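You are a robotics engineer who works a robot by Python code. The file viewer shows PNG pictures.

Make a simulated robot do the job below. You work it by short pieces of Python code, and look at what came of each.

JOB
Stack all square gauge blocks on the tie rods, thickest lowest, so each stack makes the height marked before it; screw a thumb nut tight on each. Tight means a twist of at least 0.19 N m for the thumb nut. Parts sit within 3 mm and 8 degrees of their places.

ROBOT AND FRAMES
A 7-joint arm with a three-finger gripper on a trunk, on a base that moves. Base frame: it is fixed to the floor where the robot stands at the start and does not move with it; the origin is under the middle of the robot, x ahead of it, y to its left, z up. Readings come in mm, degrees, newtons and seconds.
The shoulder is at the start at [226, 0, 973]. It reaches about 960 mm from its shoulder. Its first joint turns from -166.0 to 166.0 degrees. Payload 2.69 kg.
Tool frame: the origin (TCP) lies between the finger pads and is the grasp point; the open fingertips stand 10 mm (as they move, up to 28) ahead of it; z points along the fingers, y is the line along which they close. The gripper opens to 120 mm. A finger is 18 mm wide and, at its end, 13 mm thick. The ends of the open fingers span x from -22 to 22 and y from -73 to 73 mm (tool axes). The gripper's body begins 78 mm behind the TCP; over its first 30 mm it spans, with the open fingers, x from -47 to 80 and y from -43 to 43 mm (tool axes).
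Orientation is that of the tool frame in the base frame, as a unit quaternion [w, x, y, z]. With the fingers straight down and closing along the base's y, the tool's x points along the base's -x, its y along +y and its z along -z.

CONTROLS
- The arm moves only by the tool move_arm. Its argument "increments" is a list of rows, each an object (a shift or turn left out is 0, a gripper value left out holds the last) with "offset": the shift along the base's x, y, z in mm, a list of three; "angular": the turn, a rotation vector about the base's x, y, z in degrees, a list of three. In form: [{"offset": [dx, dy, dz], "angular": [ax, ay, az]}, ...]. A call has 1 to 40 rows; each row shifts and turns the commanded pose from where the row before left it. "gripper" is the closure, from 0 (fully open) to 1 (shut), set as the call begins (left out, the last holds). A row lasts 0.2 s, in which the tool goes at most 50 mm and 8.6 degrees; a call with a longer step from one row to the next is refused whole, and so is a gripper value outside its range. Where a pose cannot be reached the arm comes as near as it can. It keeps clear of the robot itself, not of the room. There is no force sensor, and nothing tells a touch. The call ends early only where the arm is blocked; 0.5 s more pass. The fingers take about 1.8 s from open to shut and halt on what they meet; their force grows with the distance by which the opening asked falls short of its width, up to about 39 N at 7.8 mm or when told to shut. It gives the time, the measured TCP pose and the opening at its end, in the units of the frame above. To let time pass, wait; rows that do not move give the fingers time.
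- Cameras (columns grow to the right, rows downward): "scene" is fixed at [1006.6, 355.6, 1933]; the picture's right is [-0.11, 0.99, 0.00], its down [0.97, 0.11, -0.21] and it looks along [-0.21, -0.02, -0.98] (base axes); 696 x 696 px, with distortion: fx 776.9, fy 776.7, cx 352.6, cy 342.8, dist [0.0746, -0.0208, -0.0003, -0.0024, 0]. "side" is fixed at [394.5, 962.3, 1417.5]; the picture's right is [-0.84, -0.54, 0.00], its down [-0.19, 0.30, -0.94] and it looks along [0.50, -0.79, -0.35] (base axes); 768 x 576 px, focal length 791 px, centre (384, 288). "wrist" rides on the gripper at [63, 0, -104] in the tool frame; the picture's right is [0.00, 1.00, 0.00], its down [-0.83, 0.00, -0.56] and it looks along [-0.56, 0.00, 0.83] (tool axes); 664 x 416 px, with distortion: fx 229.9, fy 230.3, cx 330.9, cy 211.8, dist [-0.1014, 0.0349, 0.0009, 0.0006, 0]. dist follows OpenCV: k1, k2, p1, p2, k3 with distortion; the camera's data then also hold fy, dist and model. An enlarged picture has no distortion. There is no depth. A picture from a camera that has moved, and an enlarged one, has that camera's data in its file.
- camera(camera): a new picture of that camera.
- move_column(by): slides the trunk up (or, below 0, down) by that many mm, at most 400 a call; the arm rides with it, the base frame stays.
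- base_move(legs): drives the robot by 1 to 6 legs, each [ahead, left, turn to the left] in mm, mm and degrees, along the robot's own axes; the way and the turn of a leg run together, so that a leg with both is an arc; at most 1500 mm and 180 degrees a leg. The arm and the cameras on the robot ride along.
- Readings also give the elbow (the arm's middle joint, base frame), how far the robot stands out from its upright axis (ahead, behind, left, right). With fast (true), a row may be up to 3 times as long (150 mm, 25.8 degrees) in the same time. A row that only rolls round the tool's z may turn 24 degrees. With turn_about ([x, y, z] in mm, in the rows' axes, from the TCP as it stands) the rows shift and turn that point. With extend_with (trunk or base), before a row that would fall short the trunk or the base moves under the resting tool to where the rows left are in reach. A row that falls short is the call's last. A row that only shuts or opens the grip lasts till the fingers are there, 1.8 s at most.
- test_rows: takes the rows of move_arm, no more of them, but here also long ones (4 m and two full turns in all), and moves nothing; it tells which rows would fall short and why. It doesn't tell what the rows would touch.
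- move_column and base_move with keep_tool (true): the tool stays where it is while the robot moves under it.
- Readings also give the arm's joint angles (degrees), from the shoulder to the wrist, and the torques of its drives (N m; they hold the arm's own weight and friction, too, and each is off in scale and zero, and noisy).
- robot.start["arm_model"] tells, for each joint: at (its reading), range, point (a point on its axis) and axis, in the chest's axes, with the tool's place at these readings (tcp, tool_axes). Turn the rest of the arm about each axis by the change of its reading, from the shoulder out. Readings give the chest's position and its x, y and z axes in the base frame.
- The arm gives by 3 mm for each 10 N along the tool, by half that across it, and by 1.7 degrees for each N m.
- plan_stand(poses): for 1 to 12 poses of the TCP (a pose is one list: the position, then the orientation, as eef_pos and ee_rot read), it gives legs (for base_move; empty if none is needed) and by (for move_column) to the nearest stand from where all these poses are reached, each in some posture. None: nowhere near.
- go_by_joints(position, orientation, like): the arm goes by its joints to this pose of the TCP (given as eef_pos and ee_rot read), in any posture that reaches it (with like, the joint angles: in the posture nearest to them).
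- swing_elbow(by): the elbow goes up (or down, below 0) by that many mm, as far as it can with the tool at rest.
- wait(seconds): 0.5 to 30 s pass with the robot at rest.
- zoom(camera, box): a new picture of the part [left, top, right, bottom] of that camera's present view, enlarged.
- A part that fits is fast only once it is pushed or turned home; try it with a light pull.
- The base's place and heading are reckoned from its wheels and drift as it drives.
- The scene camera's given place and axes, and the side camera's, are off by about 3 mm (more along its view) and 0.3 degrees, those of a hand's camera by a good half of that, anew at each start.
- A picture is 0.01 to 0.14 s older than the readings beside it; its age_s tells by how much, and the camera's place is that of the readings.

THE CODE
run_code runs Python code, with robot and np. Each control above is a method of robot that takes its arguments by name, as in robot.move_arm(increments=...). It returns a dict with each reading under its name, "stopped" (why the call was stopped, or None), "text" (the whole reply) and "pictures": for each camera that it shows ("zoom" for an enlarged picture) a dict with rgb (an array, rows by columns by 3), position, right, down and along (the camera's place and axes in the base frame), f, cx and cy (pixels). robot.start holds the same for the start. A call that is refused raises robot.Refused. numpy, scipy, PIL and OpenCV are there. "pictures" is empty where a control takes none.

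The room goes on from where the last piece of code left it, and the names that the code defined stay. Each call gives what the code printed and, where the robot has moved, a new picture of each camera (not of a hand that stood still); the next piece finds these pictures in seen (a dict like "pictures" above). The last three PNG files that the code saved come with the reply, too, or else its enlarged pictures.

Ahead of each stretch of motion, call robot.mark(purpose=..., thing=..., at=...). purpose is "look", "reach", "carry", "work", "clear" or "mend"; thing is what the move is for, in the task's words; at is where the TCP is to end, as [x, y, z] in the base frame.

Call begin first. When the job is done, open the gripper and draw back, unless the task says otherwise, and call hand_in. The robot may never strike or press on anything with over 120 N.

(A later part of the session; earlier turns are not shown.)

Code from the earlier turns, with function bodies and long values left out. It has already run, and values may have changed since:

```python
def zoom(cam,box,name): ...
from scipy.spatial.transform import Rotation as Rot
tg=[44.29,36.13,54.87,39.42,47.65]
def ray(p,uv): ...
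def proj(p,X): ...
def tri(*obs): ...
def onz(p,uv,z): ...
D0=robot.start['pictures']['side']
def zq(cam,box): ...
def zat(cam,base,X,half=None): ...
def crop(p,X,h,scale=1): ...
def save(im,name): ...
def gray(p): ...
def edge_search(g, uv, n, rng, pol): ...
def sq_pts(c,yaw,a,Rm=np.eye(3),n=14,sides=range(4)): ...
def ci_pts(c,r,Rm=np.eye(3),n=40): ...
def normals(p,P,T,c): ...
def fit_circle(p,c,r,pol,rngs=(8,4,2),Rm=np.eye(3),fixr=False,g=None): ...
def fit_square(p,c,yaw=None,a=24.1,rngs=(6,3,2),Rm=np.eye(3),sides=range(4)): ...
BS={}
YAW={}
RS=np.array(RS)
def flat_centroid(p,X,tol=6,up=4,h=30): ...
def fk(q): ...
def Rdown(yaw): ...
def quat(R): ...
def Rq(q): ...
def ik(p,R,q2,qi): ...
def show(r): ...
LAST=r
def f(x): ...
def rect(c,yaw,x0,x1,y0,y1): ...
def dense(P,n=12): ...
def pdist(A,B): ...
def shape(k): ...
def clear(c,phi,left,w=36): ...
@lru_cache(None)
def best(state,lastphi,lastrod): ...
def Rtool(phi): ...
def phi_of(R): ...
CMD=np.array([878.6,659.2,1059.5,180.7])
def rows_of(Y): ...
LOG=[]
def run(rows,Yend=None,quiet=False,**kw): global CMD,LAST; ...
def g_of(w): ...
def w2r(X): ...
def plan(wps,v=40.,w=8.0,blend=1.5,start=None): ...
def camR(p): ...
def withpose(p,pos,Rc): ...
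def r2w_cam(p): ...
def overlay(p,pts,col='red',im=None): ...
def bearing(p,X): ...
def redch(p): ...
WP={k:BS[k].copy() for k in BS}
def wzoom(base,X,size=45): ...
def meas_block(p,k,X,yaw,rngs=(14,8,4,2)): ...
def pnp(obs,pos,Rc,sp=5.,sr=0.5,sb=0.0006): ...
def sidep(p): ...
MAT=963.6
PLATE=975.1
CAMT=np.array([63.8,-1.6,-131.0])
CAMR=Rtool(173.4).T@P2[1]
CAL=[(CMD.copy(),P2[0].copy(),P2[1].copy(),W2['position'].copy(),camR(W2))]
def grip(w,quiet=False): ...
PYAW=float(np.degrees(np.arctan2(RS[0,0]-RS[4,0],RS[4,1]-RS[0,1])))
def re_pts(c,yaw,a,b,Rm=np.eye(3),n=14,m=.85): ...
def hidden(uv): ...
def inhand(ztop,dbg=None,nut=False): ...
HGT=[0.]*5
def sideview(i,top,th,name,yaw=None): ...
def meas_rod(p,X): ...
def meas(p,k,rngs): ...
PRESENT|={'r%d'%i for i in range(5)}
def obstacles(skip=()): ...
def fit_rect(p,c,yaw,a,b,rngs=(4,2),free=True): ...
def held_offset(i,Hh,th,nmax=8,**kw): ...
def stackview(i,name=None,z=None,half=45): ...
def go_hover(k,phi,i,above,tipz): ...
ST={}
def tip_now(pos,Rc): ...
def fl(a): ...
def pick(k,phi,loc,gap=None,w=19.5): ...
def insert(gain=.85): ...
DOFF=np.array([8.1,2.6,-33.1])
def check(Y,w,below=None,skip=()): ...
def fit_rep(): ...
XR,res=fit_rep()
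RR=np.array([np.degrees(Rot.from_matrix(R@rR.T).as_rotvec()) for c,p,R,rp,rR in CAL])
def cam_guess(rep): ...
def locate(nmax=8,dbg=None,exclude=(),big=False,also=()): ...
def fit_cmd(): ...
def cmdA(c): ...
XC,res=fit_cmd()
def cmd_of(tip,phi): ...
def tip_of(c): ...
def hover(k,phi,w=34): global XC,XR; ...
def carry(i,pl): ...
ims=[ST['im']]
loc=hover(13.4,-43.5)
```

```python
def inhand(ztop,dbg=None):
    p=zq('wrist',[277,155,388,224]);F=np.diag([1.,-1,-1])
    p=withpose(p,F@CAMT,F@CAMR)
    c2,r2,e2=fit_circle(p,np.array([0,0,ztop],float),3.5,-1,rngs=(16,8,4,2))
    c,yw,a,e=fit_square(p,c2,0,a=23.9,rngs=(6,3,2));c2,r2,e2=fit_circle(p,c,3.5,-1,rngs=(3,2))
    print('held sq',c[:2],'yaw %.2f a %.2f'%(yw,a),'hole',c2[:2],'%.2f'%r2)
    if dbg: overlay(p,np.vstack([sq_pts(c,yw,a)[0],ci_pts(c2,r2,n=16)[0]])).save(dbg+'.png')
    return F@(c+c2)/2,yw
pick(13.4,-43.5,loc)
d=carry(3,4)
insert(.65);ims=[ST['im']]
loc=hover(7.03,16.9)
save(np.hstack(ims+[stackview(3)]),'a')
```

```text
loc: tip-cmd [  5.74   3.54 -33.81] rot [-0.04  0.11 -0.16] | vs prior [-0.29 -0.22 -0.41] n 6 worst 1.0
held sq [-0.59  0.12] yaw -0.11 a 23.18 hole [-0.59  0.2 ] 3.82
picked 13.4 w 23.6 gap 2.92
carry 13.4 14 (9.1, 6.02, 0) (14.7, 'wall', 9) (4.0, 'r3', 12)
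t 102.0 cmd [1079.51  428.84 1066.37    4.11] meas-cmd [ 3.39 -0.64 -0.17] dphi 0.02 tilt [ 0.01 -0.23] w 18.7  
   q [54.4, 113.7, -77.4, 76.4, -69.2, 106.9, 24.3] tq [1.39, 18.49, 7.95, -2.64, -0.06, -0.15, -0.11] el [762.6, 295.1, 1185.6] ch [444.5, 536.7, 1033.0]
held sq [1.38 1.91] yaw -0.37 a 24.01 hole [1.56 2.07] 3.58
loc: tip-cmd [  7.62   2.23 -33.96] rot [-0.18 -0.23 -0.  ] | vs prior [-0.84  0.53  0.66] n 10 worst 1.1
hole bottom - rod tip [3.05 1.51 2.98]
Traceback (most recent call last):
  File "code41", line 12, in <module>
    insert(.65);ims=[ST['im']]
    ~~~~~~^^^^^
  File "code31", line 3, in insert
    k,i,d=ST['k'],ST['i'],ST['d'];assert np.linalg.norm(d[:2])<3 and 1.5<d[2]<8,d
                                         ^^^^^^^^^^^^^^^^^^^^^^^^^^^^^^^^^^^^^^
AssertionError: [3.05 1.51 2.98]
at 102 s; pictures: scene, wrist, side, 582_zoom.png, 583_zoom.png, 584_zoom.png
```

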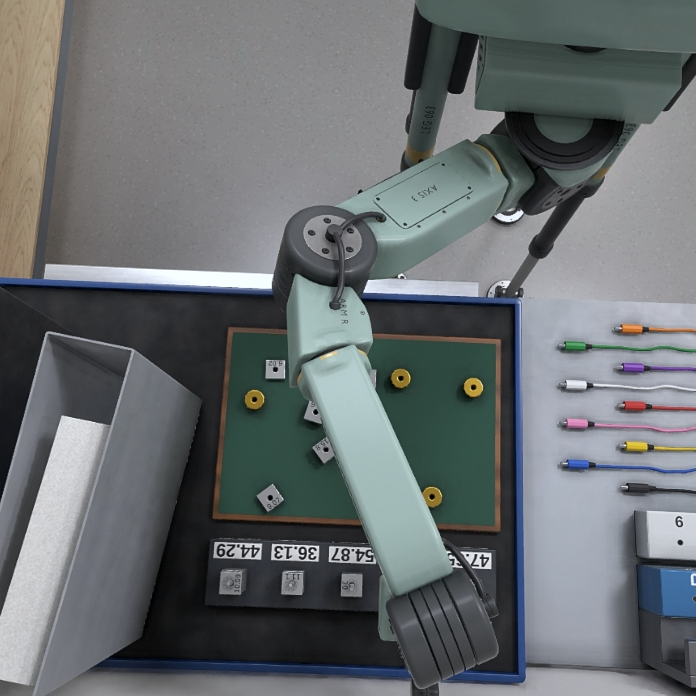

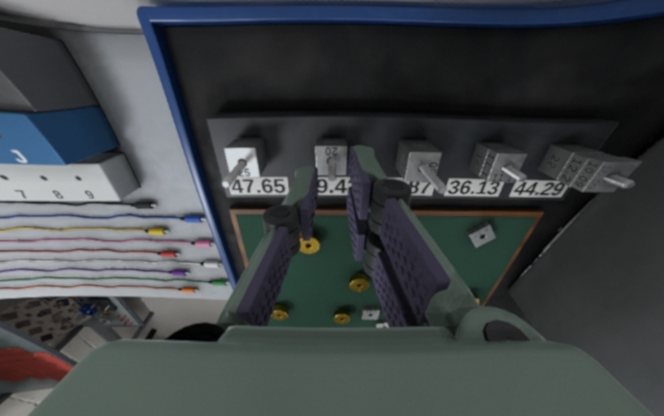

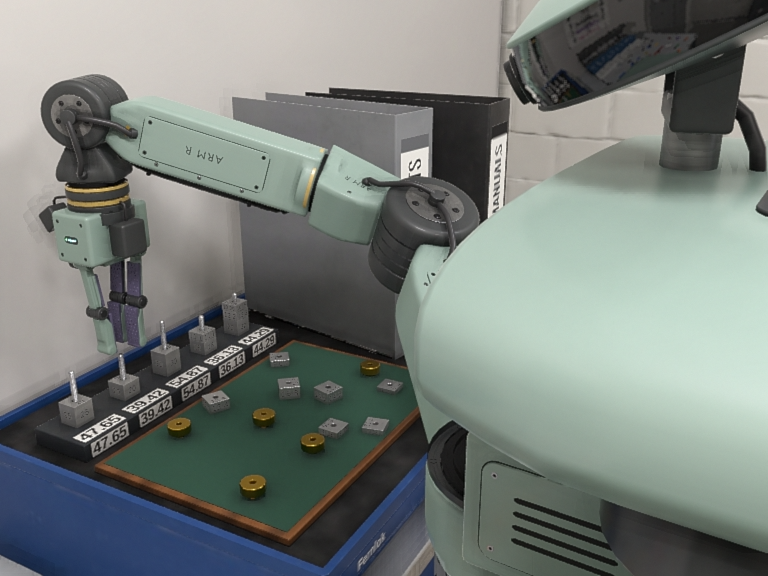

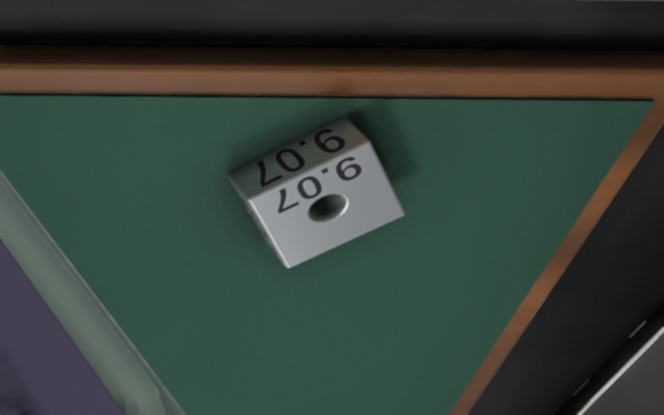

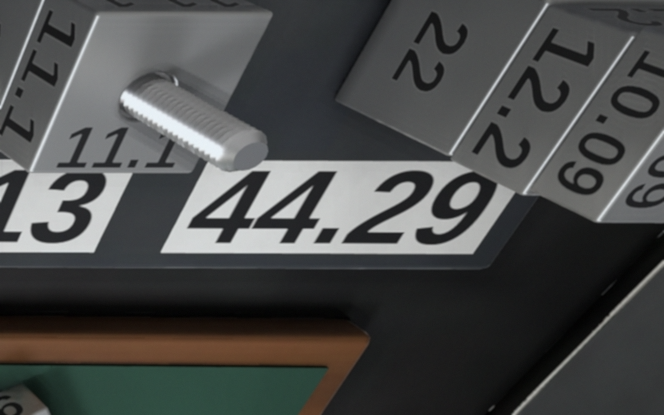

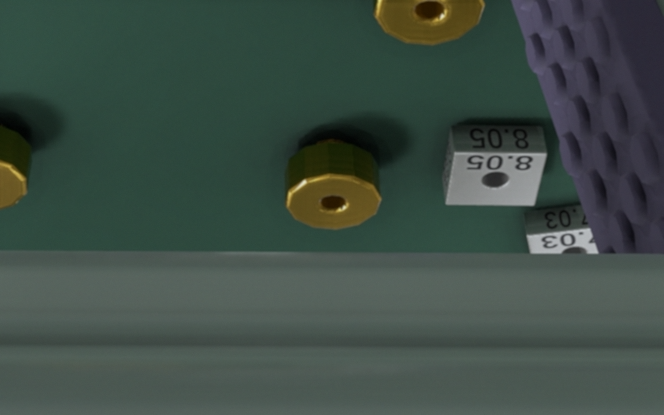

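```python
for l in LOG[-4:]: print(l[0],l[1],l[3],l[5],l[6])
p=sidep(zq('side',[165,345,345,480]));save(p['rgb'],'a')
for k in sorted([k for k in PRESENT if not isinstance(k,str)]):
    q=sidep(zat('side',D0,WP[k]));c,r_,e=fit_circle(q,WP[k],3.45,-1,rngs=(6,3,2));print(k,c-WP[k],round(r_,2),round(e,2))
pz=sidep(zq('side',[185,380,249,428]));save(pz['rgb'],'b')
```

```text
[ 809.06  271.2  1018.42  -43.5 ] [ 809.   271.9 1018.4] 33.8 [1.13, 13.92, 8.26, -3.49, 0.09, -0.06, -0.12] [445.1, 538.7, 1033.0]
[ 809.93  270.69 1000.33  -43.5 ] [ 809.4  271.3 1000.9] 33.8 [1.26, 12.83, 8.14, -3.28, -0.08, -0.21, -0.23] [445.3, 538.1, 1032.4]
[ 809.93  270.69 1000.33  -43.5 ] [ 809.3  271.2 1000.9] 23.6 [0.58, 13.04, 7.71, -3.84, 0.0, -0.1, -0.17] [445.3, 538.1, 1032.4]
[1079.51  428.84 1066.37    4.11] [1082.9  428.2 1066.2] 18.7 [1.39, 18.49, 7.95, -2.64, -0.06, -0.15, -0.11] [444.5, 536.7, 1033.0]
6.02 [-0.01  0.04  0.  ] 3.42 0.26
7.03 [-0.06 -0.04  0.  ] 3.41 0.24
8.05 [0.   0.07 0.  ] 3.42 0.25
9.07 [-0.04  0.05  0.  ] 3.37 0.25
14.6 [ 0.02 -0.05  0.  ] 3.39 0.17
15.8 [0.01 0.   0.  ] 3.38 0.24
at 102 s; pictures: a.png, b.png
```

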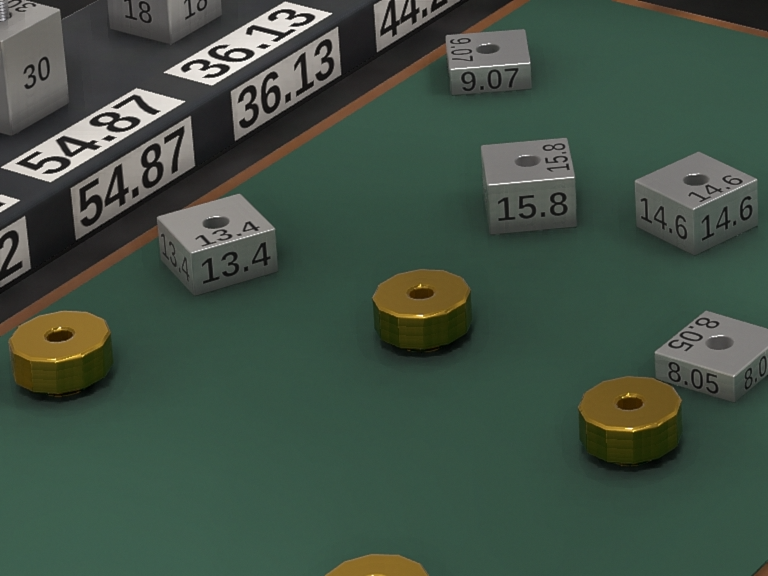

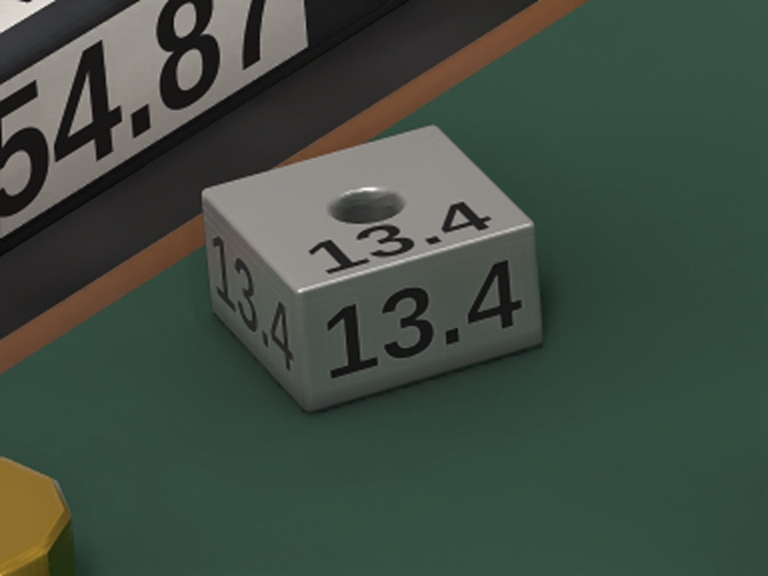

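```python
zt=MAT+13.4
cs=np.array([onz(pz,uv,zt) for uv in [(203,189),(436,126),(533,223),(300,292)]]);c=onz(pz,(366,205),zt)
e=cs[2]-cs[3]+cs[1]-cs[0];yaw=np.degrees(np.arctan2(e[1],e[0]))%90
c,r_,e_=fit_circle(pz,c,3.45,-1,rngs=(6,3,2));c2,yw,a,e2=fit_square(pz,c,yaw,a=23.9,rngs=(4,2));print(c,cs.mean(0),yaw,c2,yw,a)
WP[13.4]=BS[13.4]=c;YAW[13.4]=yw;PRESENT.add(13.4)
for j in (-1,0,1): print(yw+90*j,clear(c,yw+90*j,[k for k in PRESENT if k!=13.4 and str(k)[0] not in 'lr'],34))
```

```text
[990.16 384.03 977.  ] [989.94 384.08 977.  ] 66.09599168501494 [990.14 384.08 977.  ] 66.28318094202749 23.957597093503438
-23.716819057972515 (np.float64(22.734975780226986), 'n4')
66.28318094202749 (np.float64(21.132054570791155), 'plate')
156.28318094202749 (np.float64(14.864091036330965), 'n4')
at 102 s; pictures: none, as the robot has not moved
```

```python
PURP={'reach':'reach'}
def hover(k,phi,w=34,purpose='reach'):
    global XC,XR
    XC,_=fit_cmd();XR,_=fit_rep()
    i=ST['i'];zt=WP[k][2]
    goal=cmd_of([WP[k][0],WP[k][1],zt+8],phi);zc=RS[i][2]+12-DOFF[2]
    u=goal[:2]-CMD[:2];u/=np.linalg.norm(u);u=u+[-1,0];u/=np.linalg.norm(u)
    for up in (0,8,16,24,32):
        Y=plan([np.r_[CMD[:2],max(zc+up*.5,CMD[2]),CMD[3],30],np.r_[CMD[:2]+42*u,zc+up*.5,CMD[3]+np.clip(phi-CMD[3],-7,7)],np.r_[goal[:2],max(goal[2]+16,MAT+38-DOFF[2])+up,phi],np.r_[goal,16]],v=42)
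        n0=int(np.argmax(np.linalg.norm(Y[:,:2]-Y[0,:2],axis=1)>2))
        c1=check(Y[n0:-2],w);c2=check(Y[-3:],w)
        if c1[0]>9: break
    print('hover',k,len(Y),c1,c2);assert c1[0]>7 and c2[0]>3.5
    t=robot.test_rows(increments=rows_of(Y))['text'];assert t.startswith('every row'),t
    robot.mark(purpose=purpose,thing=('thumb nut' if isinstance(k,str) else 'gauge block %g'%k),at=fl(np.r_[goal[:2],MAT+3-DOFF[2]]))
    r=run(rows_of(Y),**({'gripper':g_of(w)} if abs(LAST['grip_width']-w)>2 else {}));assert not r['stopped']
    return locate(nmax=8,also=(k,))
def pick(k,phi,loc,gap=None,w=14,purpose='reach'):
    gap=gap or (3.0 if k>=14 else 2.0 if k>=10 else 1.6 if k>=8 else 1.3)
    tip,Rt=tip_now(*loc[:2]);d=np.r_[WP[k][:2],MAT+gap]-tip;dphi=(phi-phi_of(Rt)+180)%360-180
    assert np.linalg.norm(d[:2])<4 and abs(dphi)<2,(d,dphi)
    goal=CMD+np.r_[d*[.7,.7,1],0]
    robot.mark(purpose=purpose,thing='gauge block %g'%k,at=fl(goal))
    r=run(rows_of(plan([np.r_[goal[:2],CMD[2]-6,goal[3]],np.r_[goal[:2],goal[2]+4,goal[3]],np.r_[goal,6]],v=14,blend=1.2)),quiet=True);assert not r['stopped']
    r=grip(w,quiet=True);PRESENT.discard(k)
    pos,Rc,base=locate(nmax=7);tip,Rt=tip_now(pos,Rc);ht=MAT+k-tip[2]
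    Hh,hy=inhand(ht,'h');print('picked',k,'w',r['grip_width'],'gap %.2f'%(tip[2]-MAT))
    assert 21<r['grip_width']<26 and np.linalg.norm(Hh[:2])<2.5
    ST.update(k=k,ht=ht,H=Hh,hy=hy,w=r['grip_width'])
loc=hover(13.4,-23.7,purpose='mend')
pick(13.4,-23.7,loc,purpose='mend')
save(sidep(zat('side',D0,WP[13.4]+[0,0,15]))['rgb'],'a')
```

```text
hover 13.4 8 (15.2, 'r3', 0) (9.4, 13.4, 1)
t 103.9 cmd [ 983.71  380.93 1018.19  -23.7 ] meas-cmd [-0.91  0.57 -0.09] dphi -0.07 tilt [0.25 0.06] w 33.7  
   q [75.6, 112.4, -75.0, 100.5, -65.0, 99.4, 54.5] tq [0.68, 15.2, 8.42, -2.86, -0.08, -0.24, -0.14] el [663.6, 226.8, 1180.6] ch [444.6, 536.7, 1033.0]
loc: tip-cmd [  5.78   3.68 -33.55] rot [-0.04 -0.43 -0.17] | vs prior [0.08 1.36 0.2 ] n 8 worst 1.5
loc: tip-cmd [  6.78   3.3  -33.6 ] rot [-0.06 -0.38 -0.1 ] | vs prior [-0.01 -0.5  -0.03] n 7 worst 0.7
held sq [-0.81  0.17] yaw 0.01 a 23.29 hole [-0.81  0.24] 3.74
picked 13.4 w 24.1 gap 1.95
at 106 s; pictures: scene, wrist, side, h.png, a.png
```

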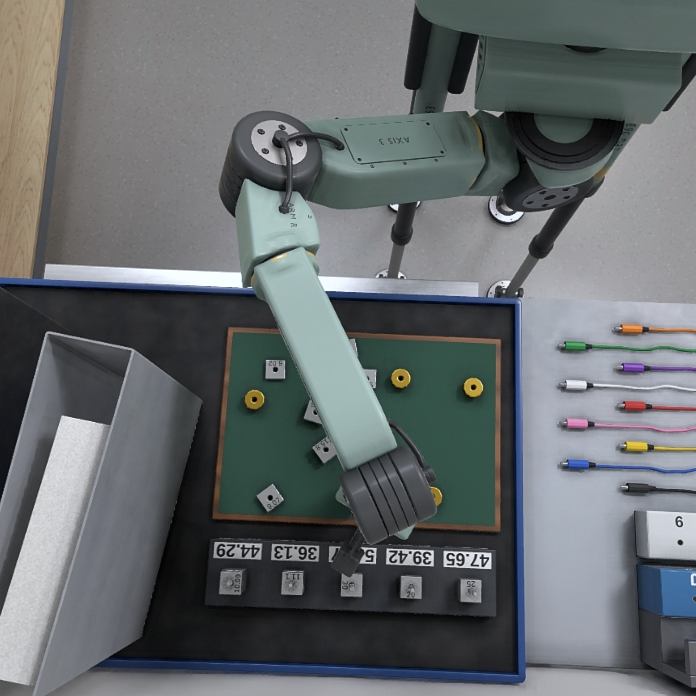

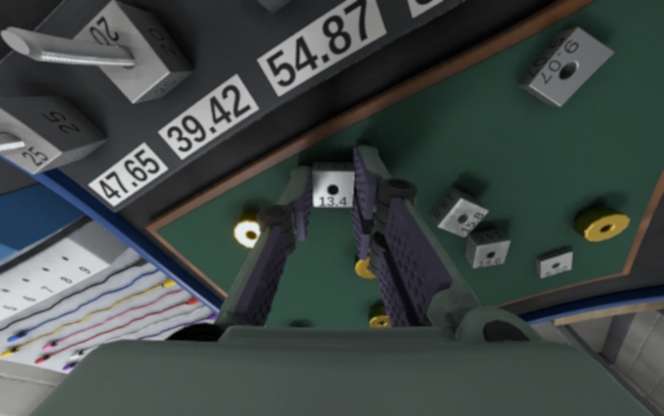

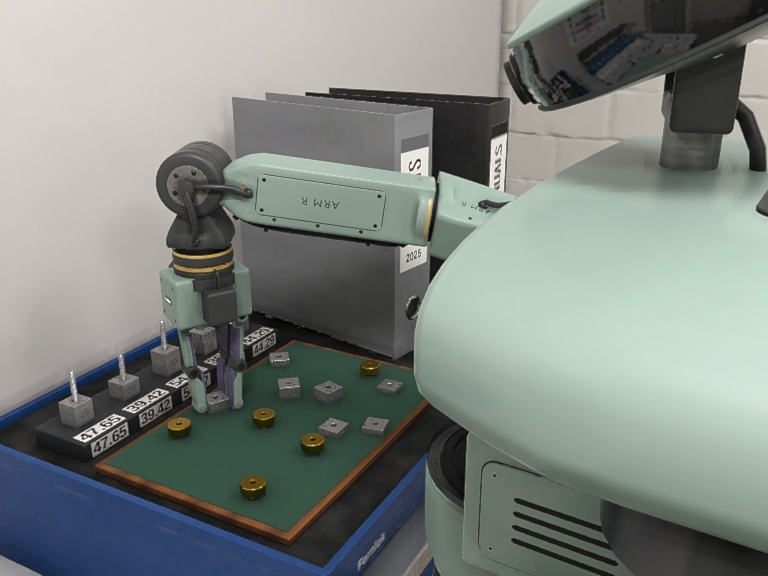

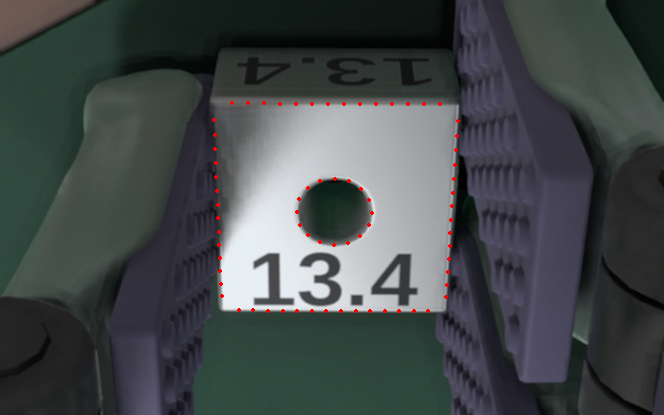

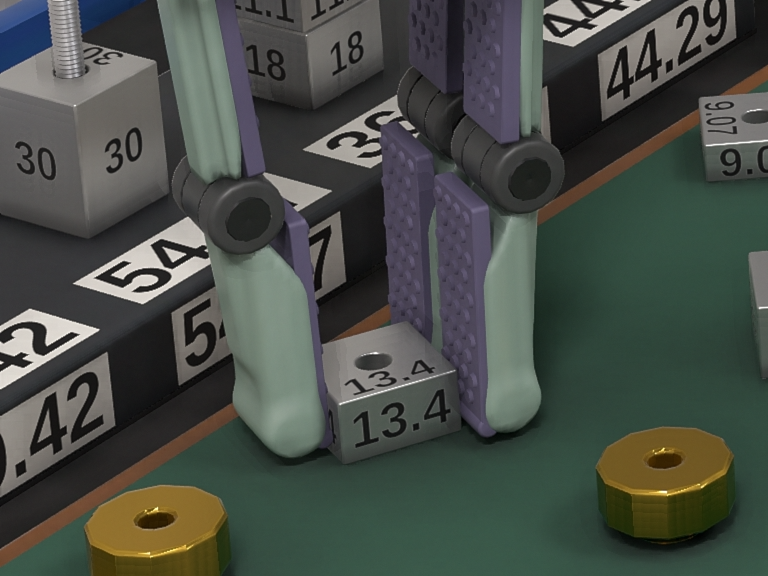

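```python
def carry(i,pl,v=32):
    k=ST['k'];bel=k-ST['ht'];phi=PYAW+pl-4
    hov=cmd_of(RS[i]+[0,0,bel+4]-np.r_[(Rtool(phi)@ST['H'])[:2],0],phi)
    u=CMD[:2]-hov[:2];u/=np.linalg.norm(u);u=u+[-1,0];u/=np.linalg.norm(u)
    for up in (0,8,16,24,32):
        lift=max(34+up,0)
        Y=plan([np.r_[CMD[:2],CMD[2]+lift,CMD[3],22],np.r_[hov[:2]+42*u,hov[2]+14+up*.5,phi+np.clip(CMD[3]-phi,-7,7)],np.r_[hov[:2],hov[2]+14+up*.5,phi,26],np.r_[hov,10]],v=v,w=7,blend=2)
        c1=check(Y[2:],24,bel,skip=('r%d'%i,));c0=check(Y[:3],24,bel,skip=('r%d'%i,'plate'))
        if c1[0]>9 : break
    c2=check(Y[:-3],24,bel);print('carry',k,len(Y),c0,c1,c2)
    assert c1[0]>7 and c0[0]>3 and c2[0]>5
    t=robot.test_rows(increments=rows_of(Y))['text'];assert t.startswith('every row'),t
    robot.mark(purpose='carry',thing='gauge block %g onto the %.2f tie rod'%(k,tg[i]),at=fl(hov-[0,0,RS[i][2]+4-PLATE-HGT[i],0]))
    r=run(rows_of(Y));ST['i']=i;assert not r['stopped'] and r['grip_width']>21
    Hh,hy=inhand(ST['ht']);assert np.linalg.norm(Hh-ST['H'])<.9,Hh-ST['H'];ST['H']=Hh
    d,top=held_offset(i,Hh,k,nmax=10);ST.update(i=i,d=d,top=top,pl=pl)
    return d
d=carry(3,4)
insert(.65);ims=[ST['im']]
loc=hover(7.03,16.9)
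save(np.hstack(ims+[stackview(3)]),'a')
```

```text
carry 13.4 11 (16.3, 'r2', 0) (14.5, 'wall', 6) (16.3, 'r2', 0)
t 108.3 cmd [1079.65  428.84 1065.4     4.11] meas-cmd [ 1.35 -0.04  0.3 ] dphi -0.10 tilt [0.11 0.12] w 24.1  
   q [54.7, 113.8, -77.5, 76.7, -68.7, 106.4, 24.4] tq [0.85, 19.18, 8.51, -2.83, -0.04, -0.04, -0.07] el [762.9, 294.9, 1186.9] ch [444.6, 536.6, 1033.0]
held sq [-0.47 -0.13] yaw -0.03 a 24.06 hole [-0.81  0.3 ] 3.73
loc: tip-cmd [  6.75   2.81 -33.72] rot [ 0.23 -0.32 -0.1 ] | vs prior [-1.27  0.68  0.75] n 9 worst 1.1
hole bottom - rod tip [0.36 0.04 3.2 ]
held sq [-0.45 -0.09] yaw -0.02 a 24.01 hole [-0.78  0.29] 3.73
loc: tip-cmd [  7.28   2.4  -33.4 ] rot [ 0.26 -0.36 -0.15] | vs prior [0.63 0.33 0.82] n 7 worst 0.8
hole bottom - rod tip [ 0.67 -0.37 -6.17]
held sq [-0.33  0.04] yaw -0.03 a 23.73 hole [-0.68  0.25] 3.74
hover 7.03 13 (13.6, 'r3', 0) (9.4, 7.03, 1)
t 113.9 cmd [ 804.39  323.88 1012.28   16.9 ] meas-cmd [ 0.51 -2.28  0.62] dphi -0.10 tilt [-0.15  0.21] w 34.2  
   q [108.2, 108.4, -62.6, 123.9, -59.0, 100.8, 7.1] tq [0.91, 12.07, 7.11, -4.21, 0.01, -0.15, -0.19] el [471.5, 208.0, 1164.0] ch [444.4, 536.7, 1033.4]
loc: tip-cmd [  6.61   1.69 -33.86] rot [-0.07  0.   -0.2 ] | vs prior [-0.07 -0.08 -0.44] n 6 worst 1.2
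at 114 s; pictures: scene, wrist, side, a.png
```

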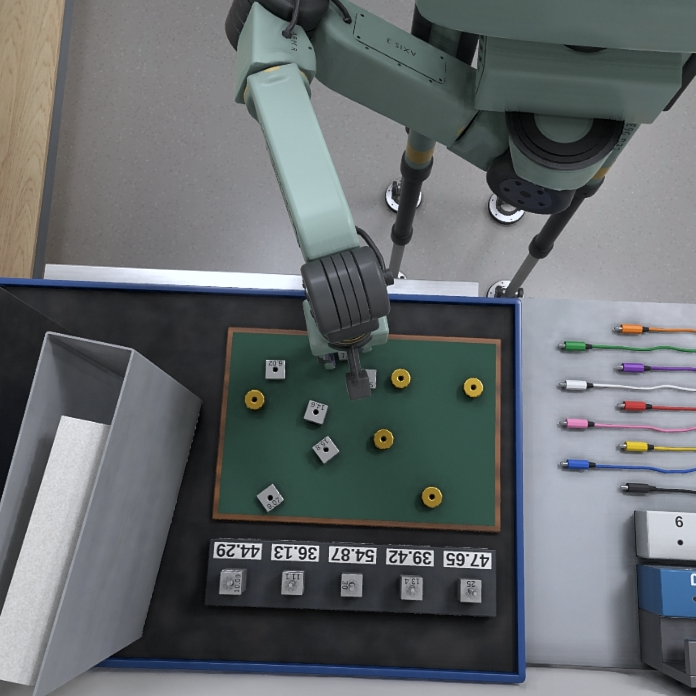

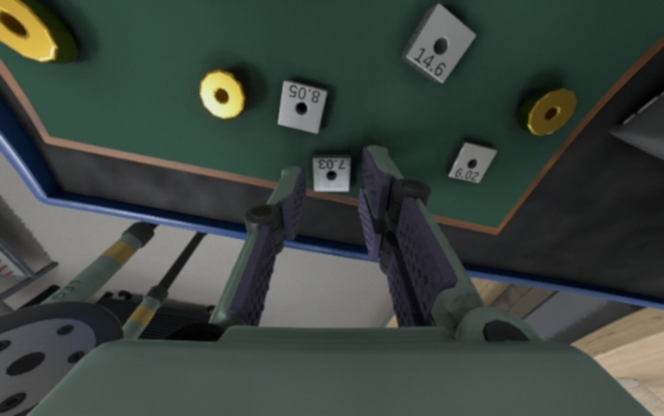

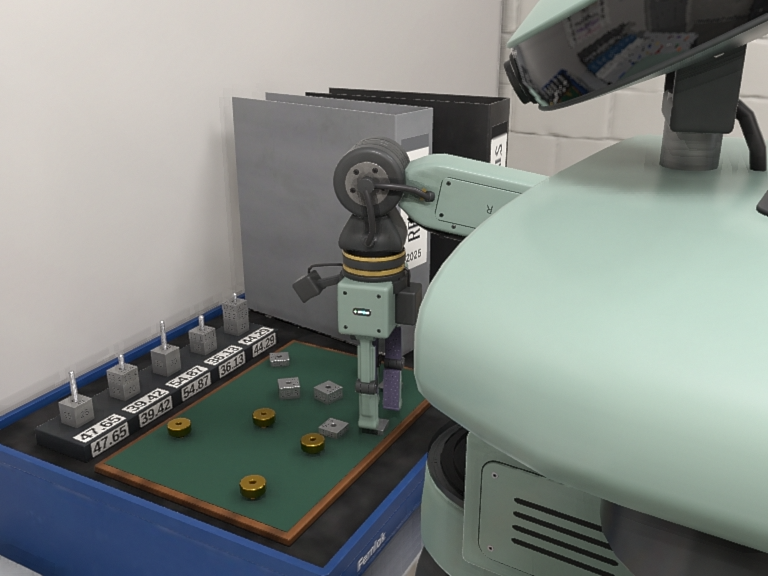

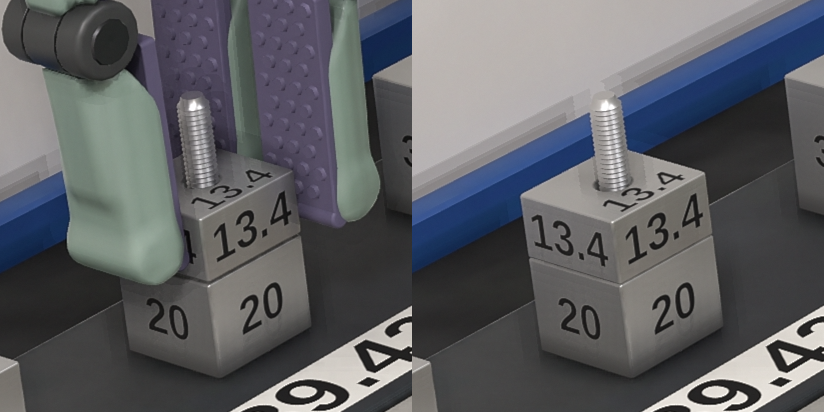

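```python
pick(7.03,16.9,loc,gap=1.0)
save(crop(sidep(zat('side',D0,WP[7.03]+[0,0,10])),WP[7.03],200,1.3),'a')
```

```text
loc: tip-cmd [  6.82   2.34 -33.63] rot [-0.08 -0.02 -0.19] | vs prior [-0.45 -0.06  0.89] n 5 worst 1.6
held sq [-0.14  0.04] yaw -0.12 a 23.73 hole [-0.26  0.  ] 3.48
picked 7.03 w 23.8 gap 1.23
at 116 s; pictures: scene, wrist, side, h.png, a.png
```

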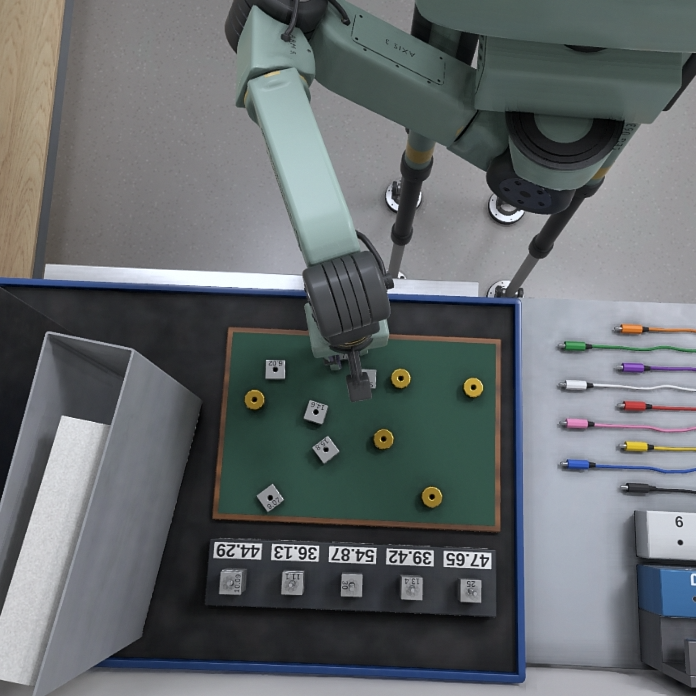

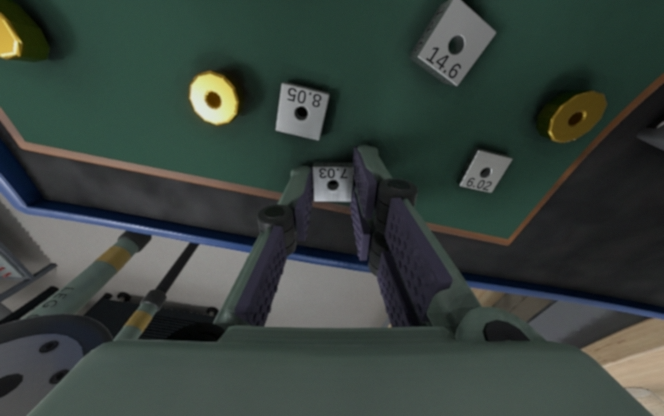

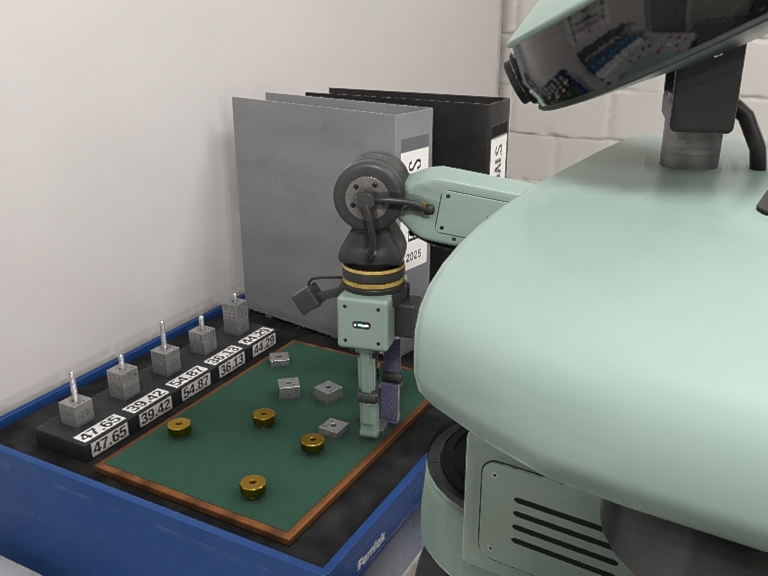

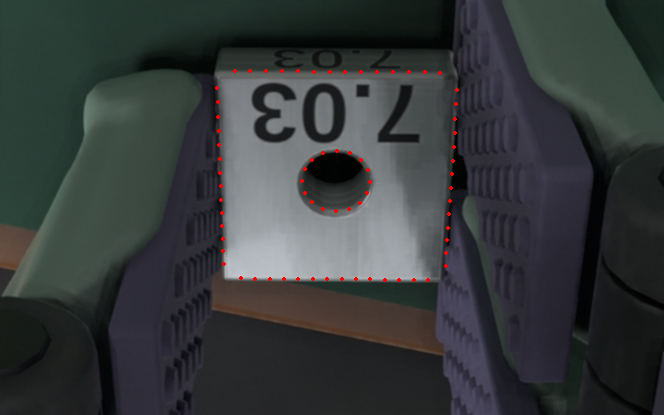

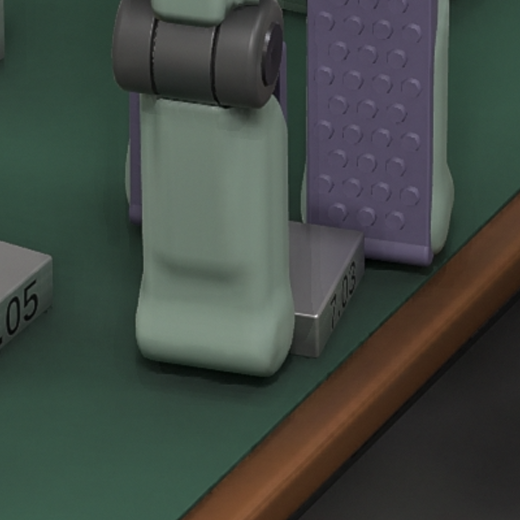

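```python
d=carry(1,4)
insert(.65);ims=[ST['im']]
loc=hover(6.02,5.9)
save(np.hstack(ims+[stackview(1)]),'a')
```

```text
carry 7.03 16 (14.8, 8.05, 1) (15.1, 'wall', 12) (14.8, 8.05, 1)
t 119.2 cmd [1088.92  293.6  1061.39    4.11] meas-cmd [ 1.28 -0.3   1.61] dphi -0.10 tilt [-0.23  0.11] w 23.8  
   q [58.5, 114.2, -83.4, 61.3, -71.1, 107.0, 3.6] tq [0.11, 20.42, 7.57, -2.77, -0.15, -0.08, -0.15] el [745.6, 279.5, 1184.0] ch [443.7, 537.5, 1031.6]
held sq [0.45 0.06] yaw -0.02 a 23.49 hole [0.1  0.31] 3.71
loc: tip-cmd [  6.82   2.7  -32.23] rot [-0.06 -0.   -0.04] | vs prior [-0.8  -0.27  1.13] n 9 worst 0.7
hole bottom - rod tip [0.78 0.43 4.7 ]
held sq [0.11 0.77] yaw -0.05 a 24.15 hole [0.12 0.28] 3.71
loc: tip-cmd [  7.07   2.63 -32.04] rot [-0.07 -0.07 -0.04] | vs prior [ 0.89  0.28 -0.01] n 7 worst 0.8
hole bottom - rod tip [ 0.34  0.41 -6.31]
held sq [0.61 0.3 ] yaw 0.01 a 23.12 hole [0.28 0.31] 3.74
hover 6.02 12 (15.3, 'r1', 0) (5.1, 'n0', 1)
t 124.6 cmd [ 840.15  237.13 1011.15    5.9 ] meas-cmd [ 0.15  1.77 -0.15] dphi 0.06 tilt [0.11 0.12] w 33.9  
   q [104.9, 107.1, -68.6, 109.8, -66.1, 103.1, 5.7] tq [1.34, 13.94, 8.43, -2.78, -0.05, -0.15, -0.16] el [493.6, 200.3, 1148.9] ch [443.7, 537.4, 1031.6]
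loc: tip-cmd [  5.79   4.5  -34.48] rot [-0.11 -0.11 -0.02] | vs prior [-0.62 -0.5   0.68] n 4 worst 1.1
at 125 s; pictures: scene, wrist, side, a.png
```

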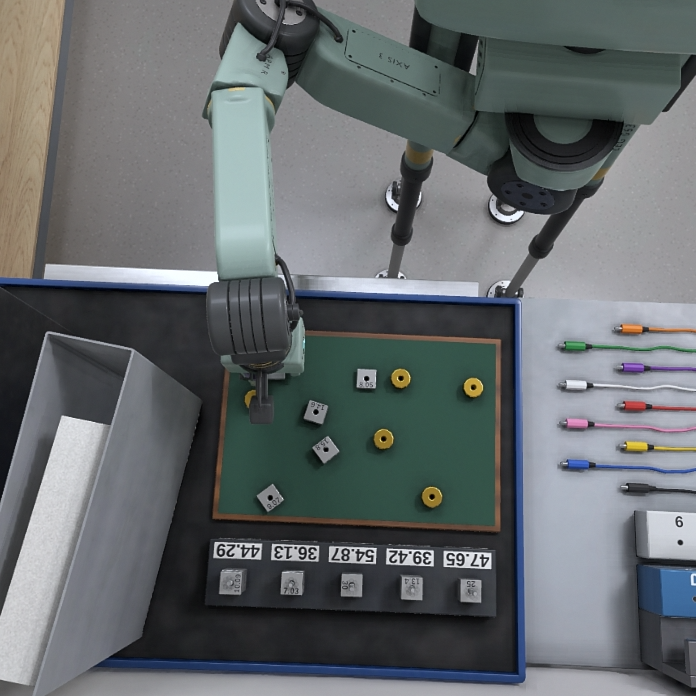

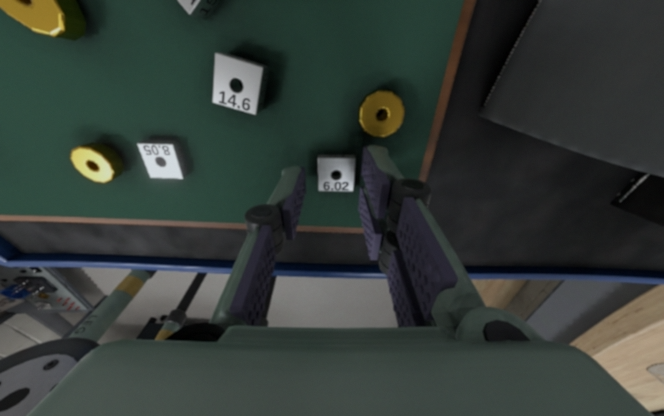

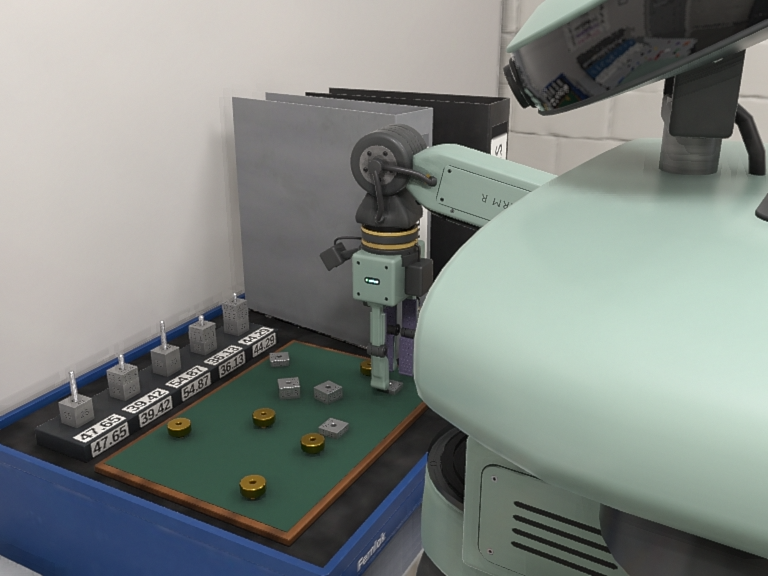

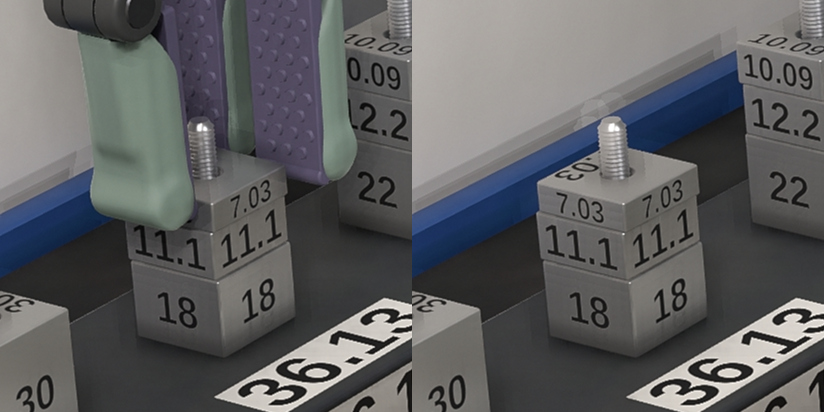

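```python
pick(6.02,5.9,loc,gap=0.8)
assert 6.02-ST['ht']<2.2
d=carry(3,4)
insert(.65);ims=[ST['im']]
loc=hover(15.8,43.5)
save(np.hstack(ims+[stackview(3)]),'a');import os;os.remove('h.png')
```

```text
loc: tip-cmd [  6.16   4.07 -34.03] rot [-0.09 -0.14  0.02] | vs prior [-1.02 -0.49 -0.6 ] n 3 worst 1.0
held sq [ 0.06 -0.03] yaw -0.08 a 23.89 hole [-0.33  0.33] 3.74
picked 6.02 w 23.7 gap 1.26
carry 6.02 17 (5.0, 'n0', 1) (10.7, 'n0', 0) (5.0, 'n0', 1)
Traceback (most recent call last):
  File "code48", line 4, in <module>
    d=carry(3,4)
  File "code45", line 12, in carry
    assert c1[0]>7 and c0[0]>3 and c2[0]>5
           ^^^^^^^^^^^^^^^^^^^^^^^^^^^^^^^
AssertionError
at 126 s; pictures: scene, wrist, side, h.png
```

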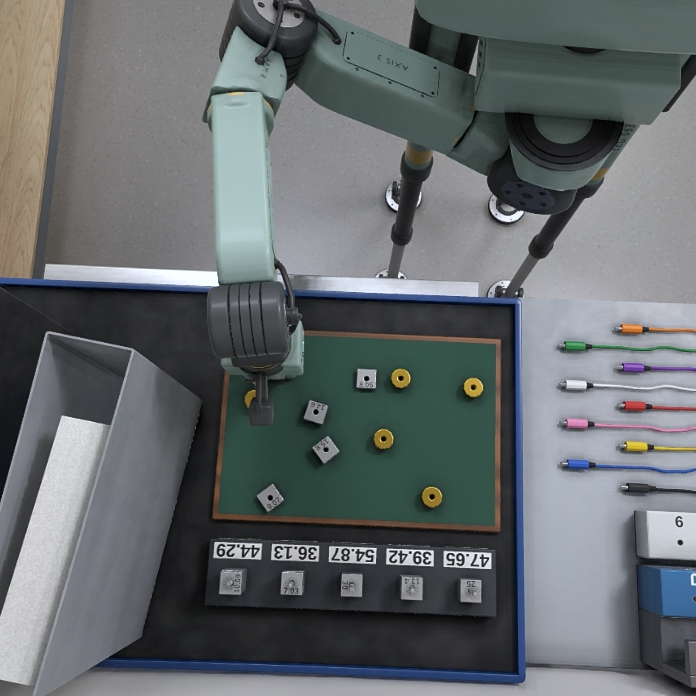

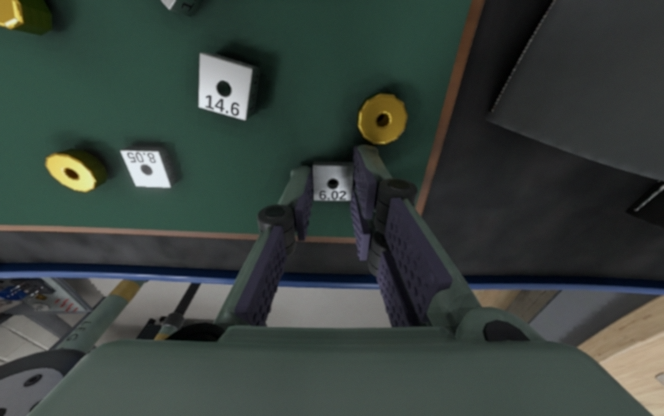

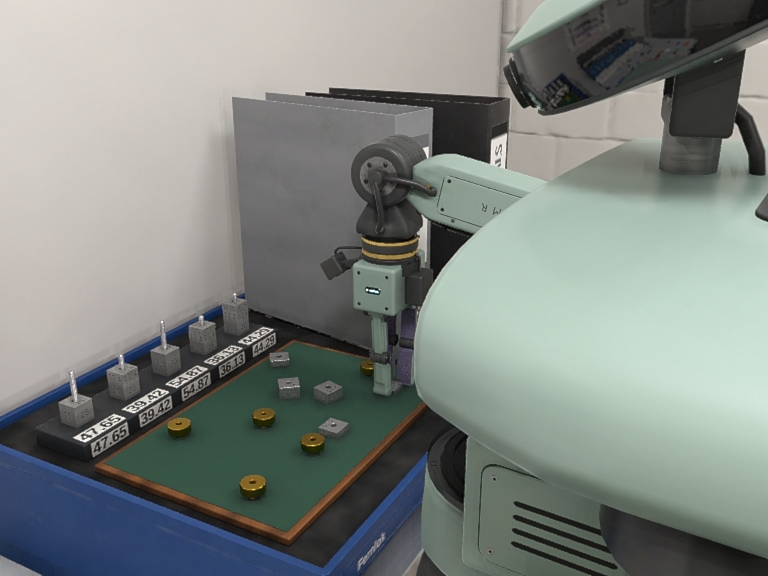

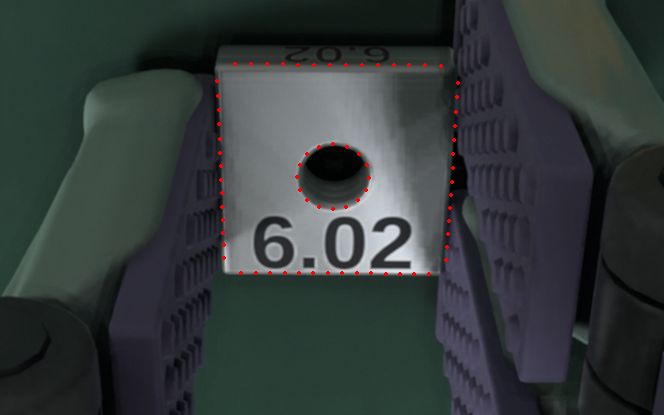

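```python
def carry(i,pl,v=32):
    k=ST['k'];bel=k-ST['ht'];phi=PYAW+pl-4
    hov=cmd_of(RS[i]+[0,0,bel+4]-np.r_[(Rtool(phi)@ST['H'])[:2],0],phi)
    u=CMD[:2]-hov[:2];u/=np.linalg.norm(u);u=u+[-1,0];u/=np.linalg.norm(u)
    cs=check(np.array([CMD,CMD]),24,bel,skip=('plate',))[0]
    for up in (0,8,16,24,32):
        lift=max(34+up,0)
        Y=plan([np.r_[CMD[:2],CMD[2]+lift,CMD[3],22],np.r_[hov[:2]+42*u,hov[2]+14+up*.25,phi+np.clip(CMD[3]-phi,-7,7)],np.r_[hov[:2],hov[2]+14+up*.25,phi,26],np.r_[hov,10]],v=v,w=7,blend=2)
        c1=check(Y[2:],24,bel,skip=('r%d'%i,));c0=check(Y[:3],24,bel,skip=('r%d'%i,'plate'))
        if c1[0]>9 and c0[0]>min(9,cs-1): break
    c2=check(Y[:-3],24,bel);print('carry',k,len(Y),c0,c1,c2)
    assert c1[0]>7 and c0[0]>3 and c2[0]>5
    t=robot.test_rows(increments=rows_of(Y))['text'];assert t.startswith('every row'),t
    robot.mark(purpose='carry',thing='gauge block %g onto the %.2f tie rod'%(k,tg[i]),at=fl(hov-[0,0,RS[i][2]+4-PLATE-HGT[i],0]))
    r=run(rows_of(Y));ST['i']=i;assert not r['stopped'] and r['grip_width']>21
    Hh,hy=inhand(ST['ht']);assert np.linalg.norm(Hh-ST['H'])<.9,Hh-ST['H'];ST['H']=Hh
    d,top=held_offset(i,Hh,k,nmax=10);ST.update(i=i,d=d,top=top,pl=pl)
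    return d
d=carry(3,4)
insert(.65);ims=[ST['im']]
loc=hover(15.8,43.5)
save(np.hstack(ims+[stackview(3)]),'a')
```

```text
carry 6.02 17 (5.0, 'n0', 1) (10.2, 'n0', 0) (5.0, 'n0', 1)
Traceback (most recent call last):
  File "code49", line 20, in <module>
    d=carry(3,4)
  File "code49", line 13, in carry
    assert c1[0]>7 and c0[0]>3 and c2[0]>5
           ^^^^^^^^^^^^^^^^^^^^^^^^^^^^^^^
AssertionError
at 126 s; pictures: none, as the robot has not moved
```

```python
print(check(np.array([CMD,CMD]),24,1.2))
def carry(i,pl,v=32):
    k=ST['k'];bel=k-ST['ht'];phi=PYAW+pl-4
    hov=cmd_of(RS[i]+[0,0,bel+4]-np.r_[(Rtool(phi)@ST['H'])[:2],0],phi)
    u=CMD[:2]-hov[:2];u/=np.linalg.norm(u);u=u+[-1,0];u/=np.linalg.norm(u)
    cs=check(np.array([CMD,CMD]),24,bel,skip=('plate',))[0]
    for up in (0,8,16,24,32):
        lift=max(34+up,0)
        Y=plan([np.r_[CMD[:2],CMD[2]+lift,CMD[3],22],np.r_[hov[:2]+42*u,hov[2]+14+up*.25,phi+np.clip(CMD[3]-phi,-7,7)],np.r_[hov[:2],hov[2]+14+up*.25,phi,26],np.r_[hov,10]],v=v,w=7,blend=2)
        c1=check(Y[2:],24,bel,skip=('r%d'%i,));c0=check(Y[:3],24,bel,skip=('r%d'%i,'plate'))
        if c1[0]>9 and c0[0]>min(9,cs-.5): break
    c2=check(Y[2:-3],24,bel);print('carry',k,len(Y),c0,c1,c2)
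    assert c1[0]>7 and c0[0]>3 and c2[0]>5
    t=robot.test_rows(increments=rows_of(Y))['text'];assert t.startswith('every row'),t
    robot.mark(purpose='carry',thing='gauge block %g onto the %.2f tie rod'%(k,tg[i]),at=fl(hov-[0,0,RS[i][2]+4-PLATE-HGT[i],0]))
    r=run(rows_of(Y));ST['i']=i;assert not r['stopped'] and r['grip_width']>21
    Hh,hy=inhand(ST['ht']);assert np.linalg.norm(Hh-ST['H'])<.9,Hh-ST['H'];ST['H']=Hh
    d,top=held_offset(i,Hh,k,nmax=10);ST.update(i=i,d=d,top=top,pl=pl)
    return d
d=carry(3,4)
insert(.65);ims=[ST['im']]
loc=hover(15.8,43.5)
save(np.hstack(ims+[stackview(3)]),'a')
```

```text
(5.0, 'n0', 0)
carry 6.02 17 (5.0, 'n0', 1) (10.2, 'n0', 0) (10.2, 'n0', 0)
t 130.0 cmd [1078.93  428.83 1064.75    4.11] meas-cmd [ 1.57 -0.53  0.45] dphi 0.13 tilt [-0.    0.11] w 23.7  
   q [55.1, 116.1, -80.1, 76.4, -66.0, 104.6, 23.1] tq [0.86, 18.22, 8.25, -3.22, -0.01, -0.12, -0.14] el [757.8, 298.9, 1193.1] ch [443.7, 537.5, 1031.2]
held sq [0.38 0.26] yaw -0.13 a 23.30 hole [-0.25  0.26] 3.71
loc: tip-cmd [  7.34   2.45 -33.6 ] rot [ 0.17 -0.24  0.16] | vs prior [-0.1   0.52 -0.22] n 9 worst 0.9
hole bottom - rod tip [ 0.9  -0.1   3.38]
held sq [0.35 0.25] yaw -0.10 a 23.32 hole [-0.24  0.27] 3.72
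loc: tip-cmd [  7.11   3.17 -33.83] rot [ 0.09 -0.28  0.14] | vs prior [0.4  0.95 0.19] n 5 worst 0.7
hole bottom - rod tip [ 0.09  0.68 -6.35]
held sq [0.34 0.25] yaw -0.09 a 23.32 hole [-0.29  0.25] 3.76
hover 15.8 10 (14.7, 'r3', 0) (9.4, 15.8, 1)
t 135.0 cmd [ 932.85  312.93 1020.78   43.5 ] meas-cmd [1.85 1.47 0.02] dphi 0.04 tilt [ 0.08 -0.21] w 34.1  
   q [86.1, 107.8, -69.9, 103.4, -67.5, 104.2, -19.5] tq [0.47, 15.37, 8.67, -3.73, -0.05, -0.03, -0.13] el [603.7, 202.8, 1155.4] ch [443.7, 537.5, 1032.0]
loc: tip-cmd [  7.21   3.28 -34.36] rot [-0.14 -0.2  -0.02] | vs prior [-0.01 -0.17  0.66] n 8 worst 1.4
at 135 s; pictures: scene, wrist, side, a.png
```

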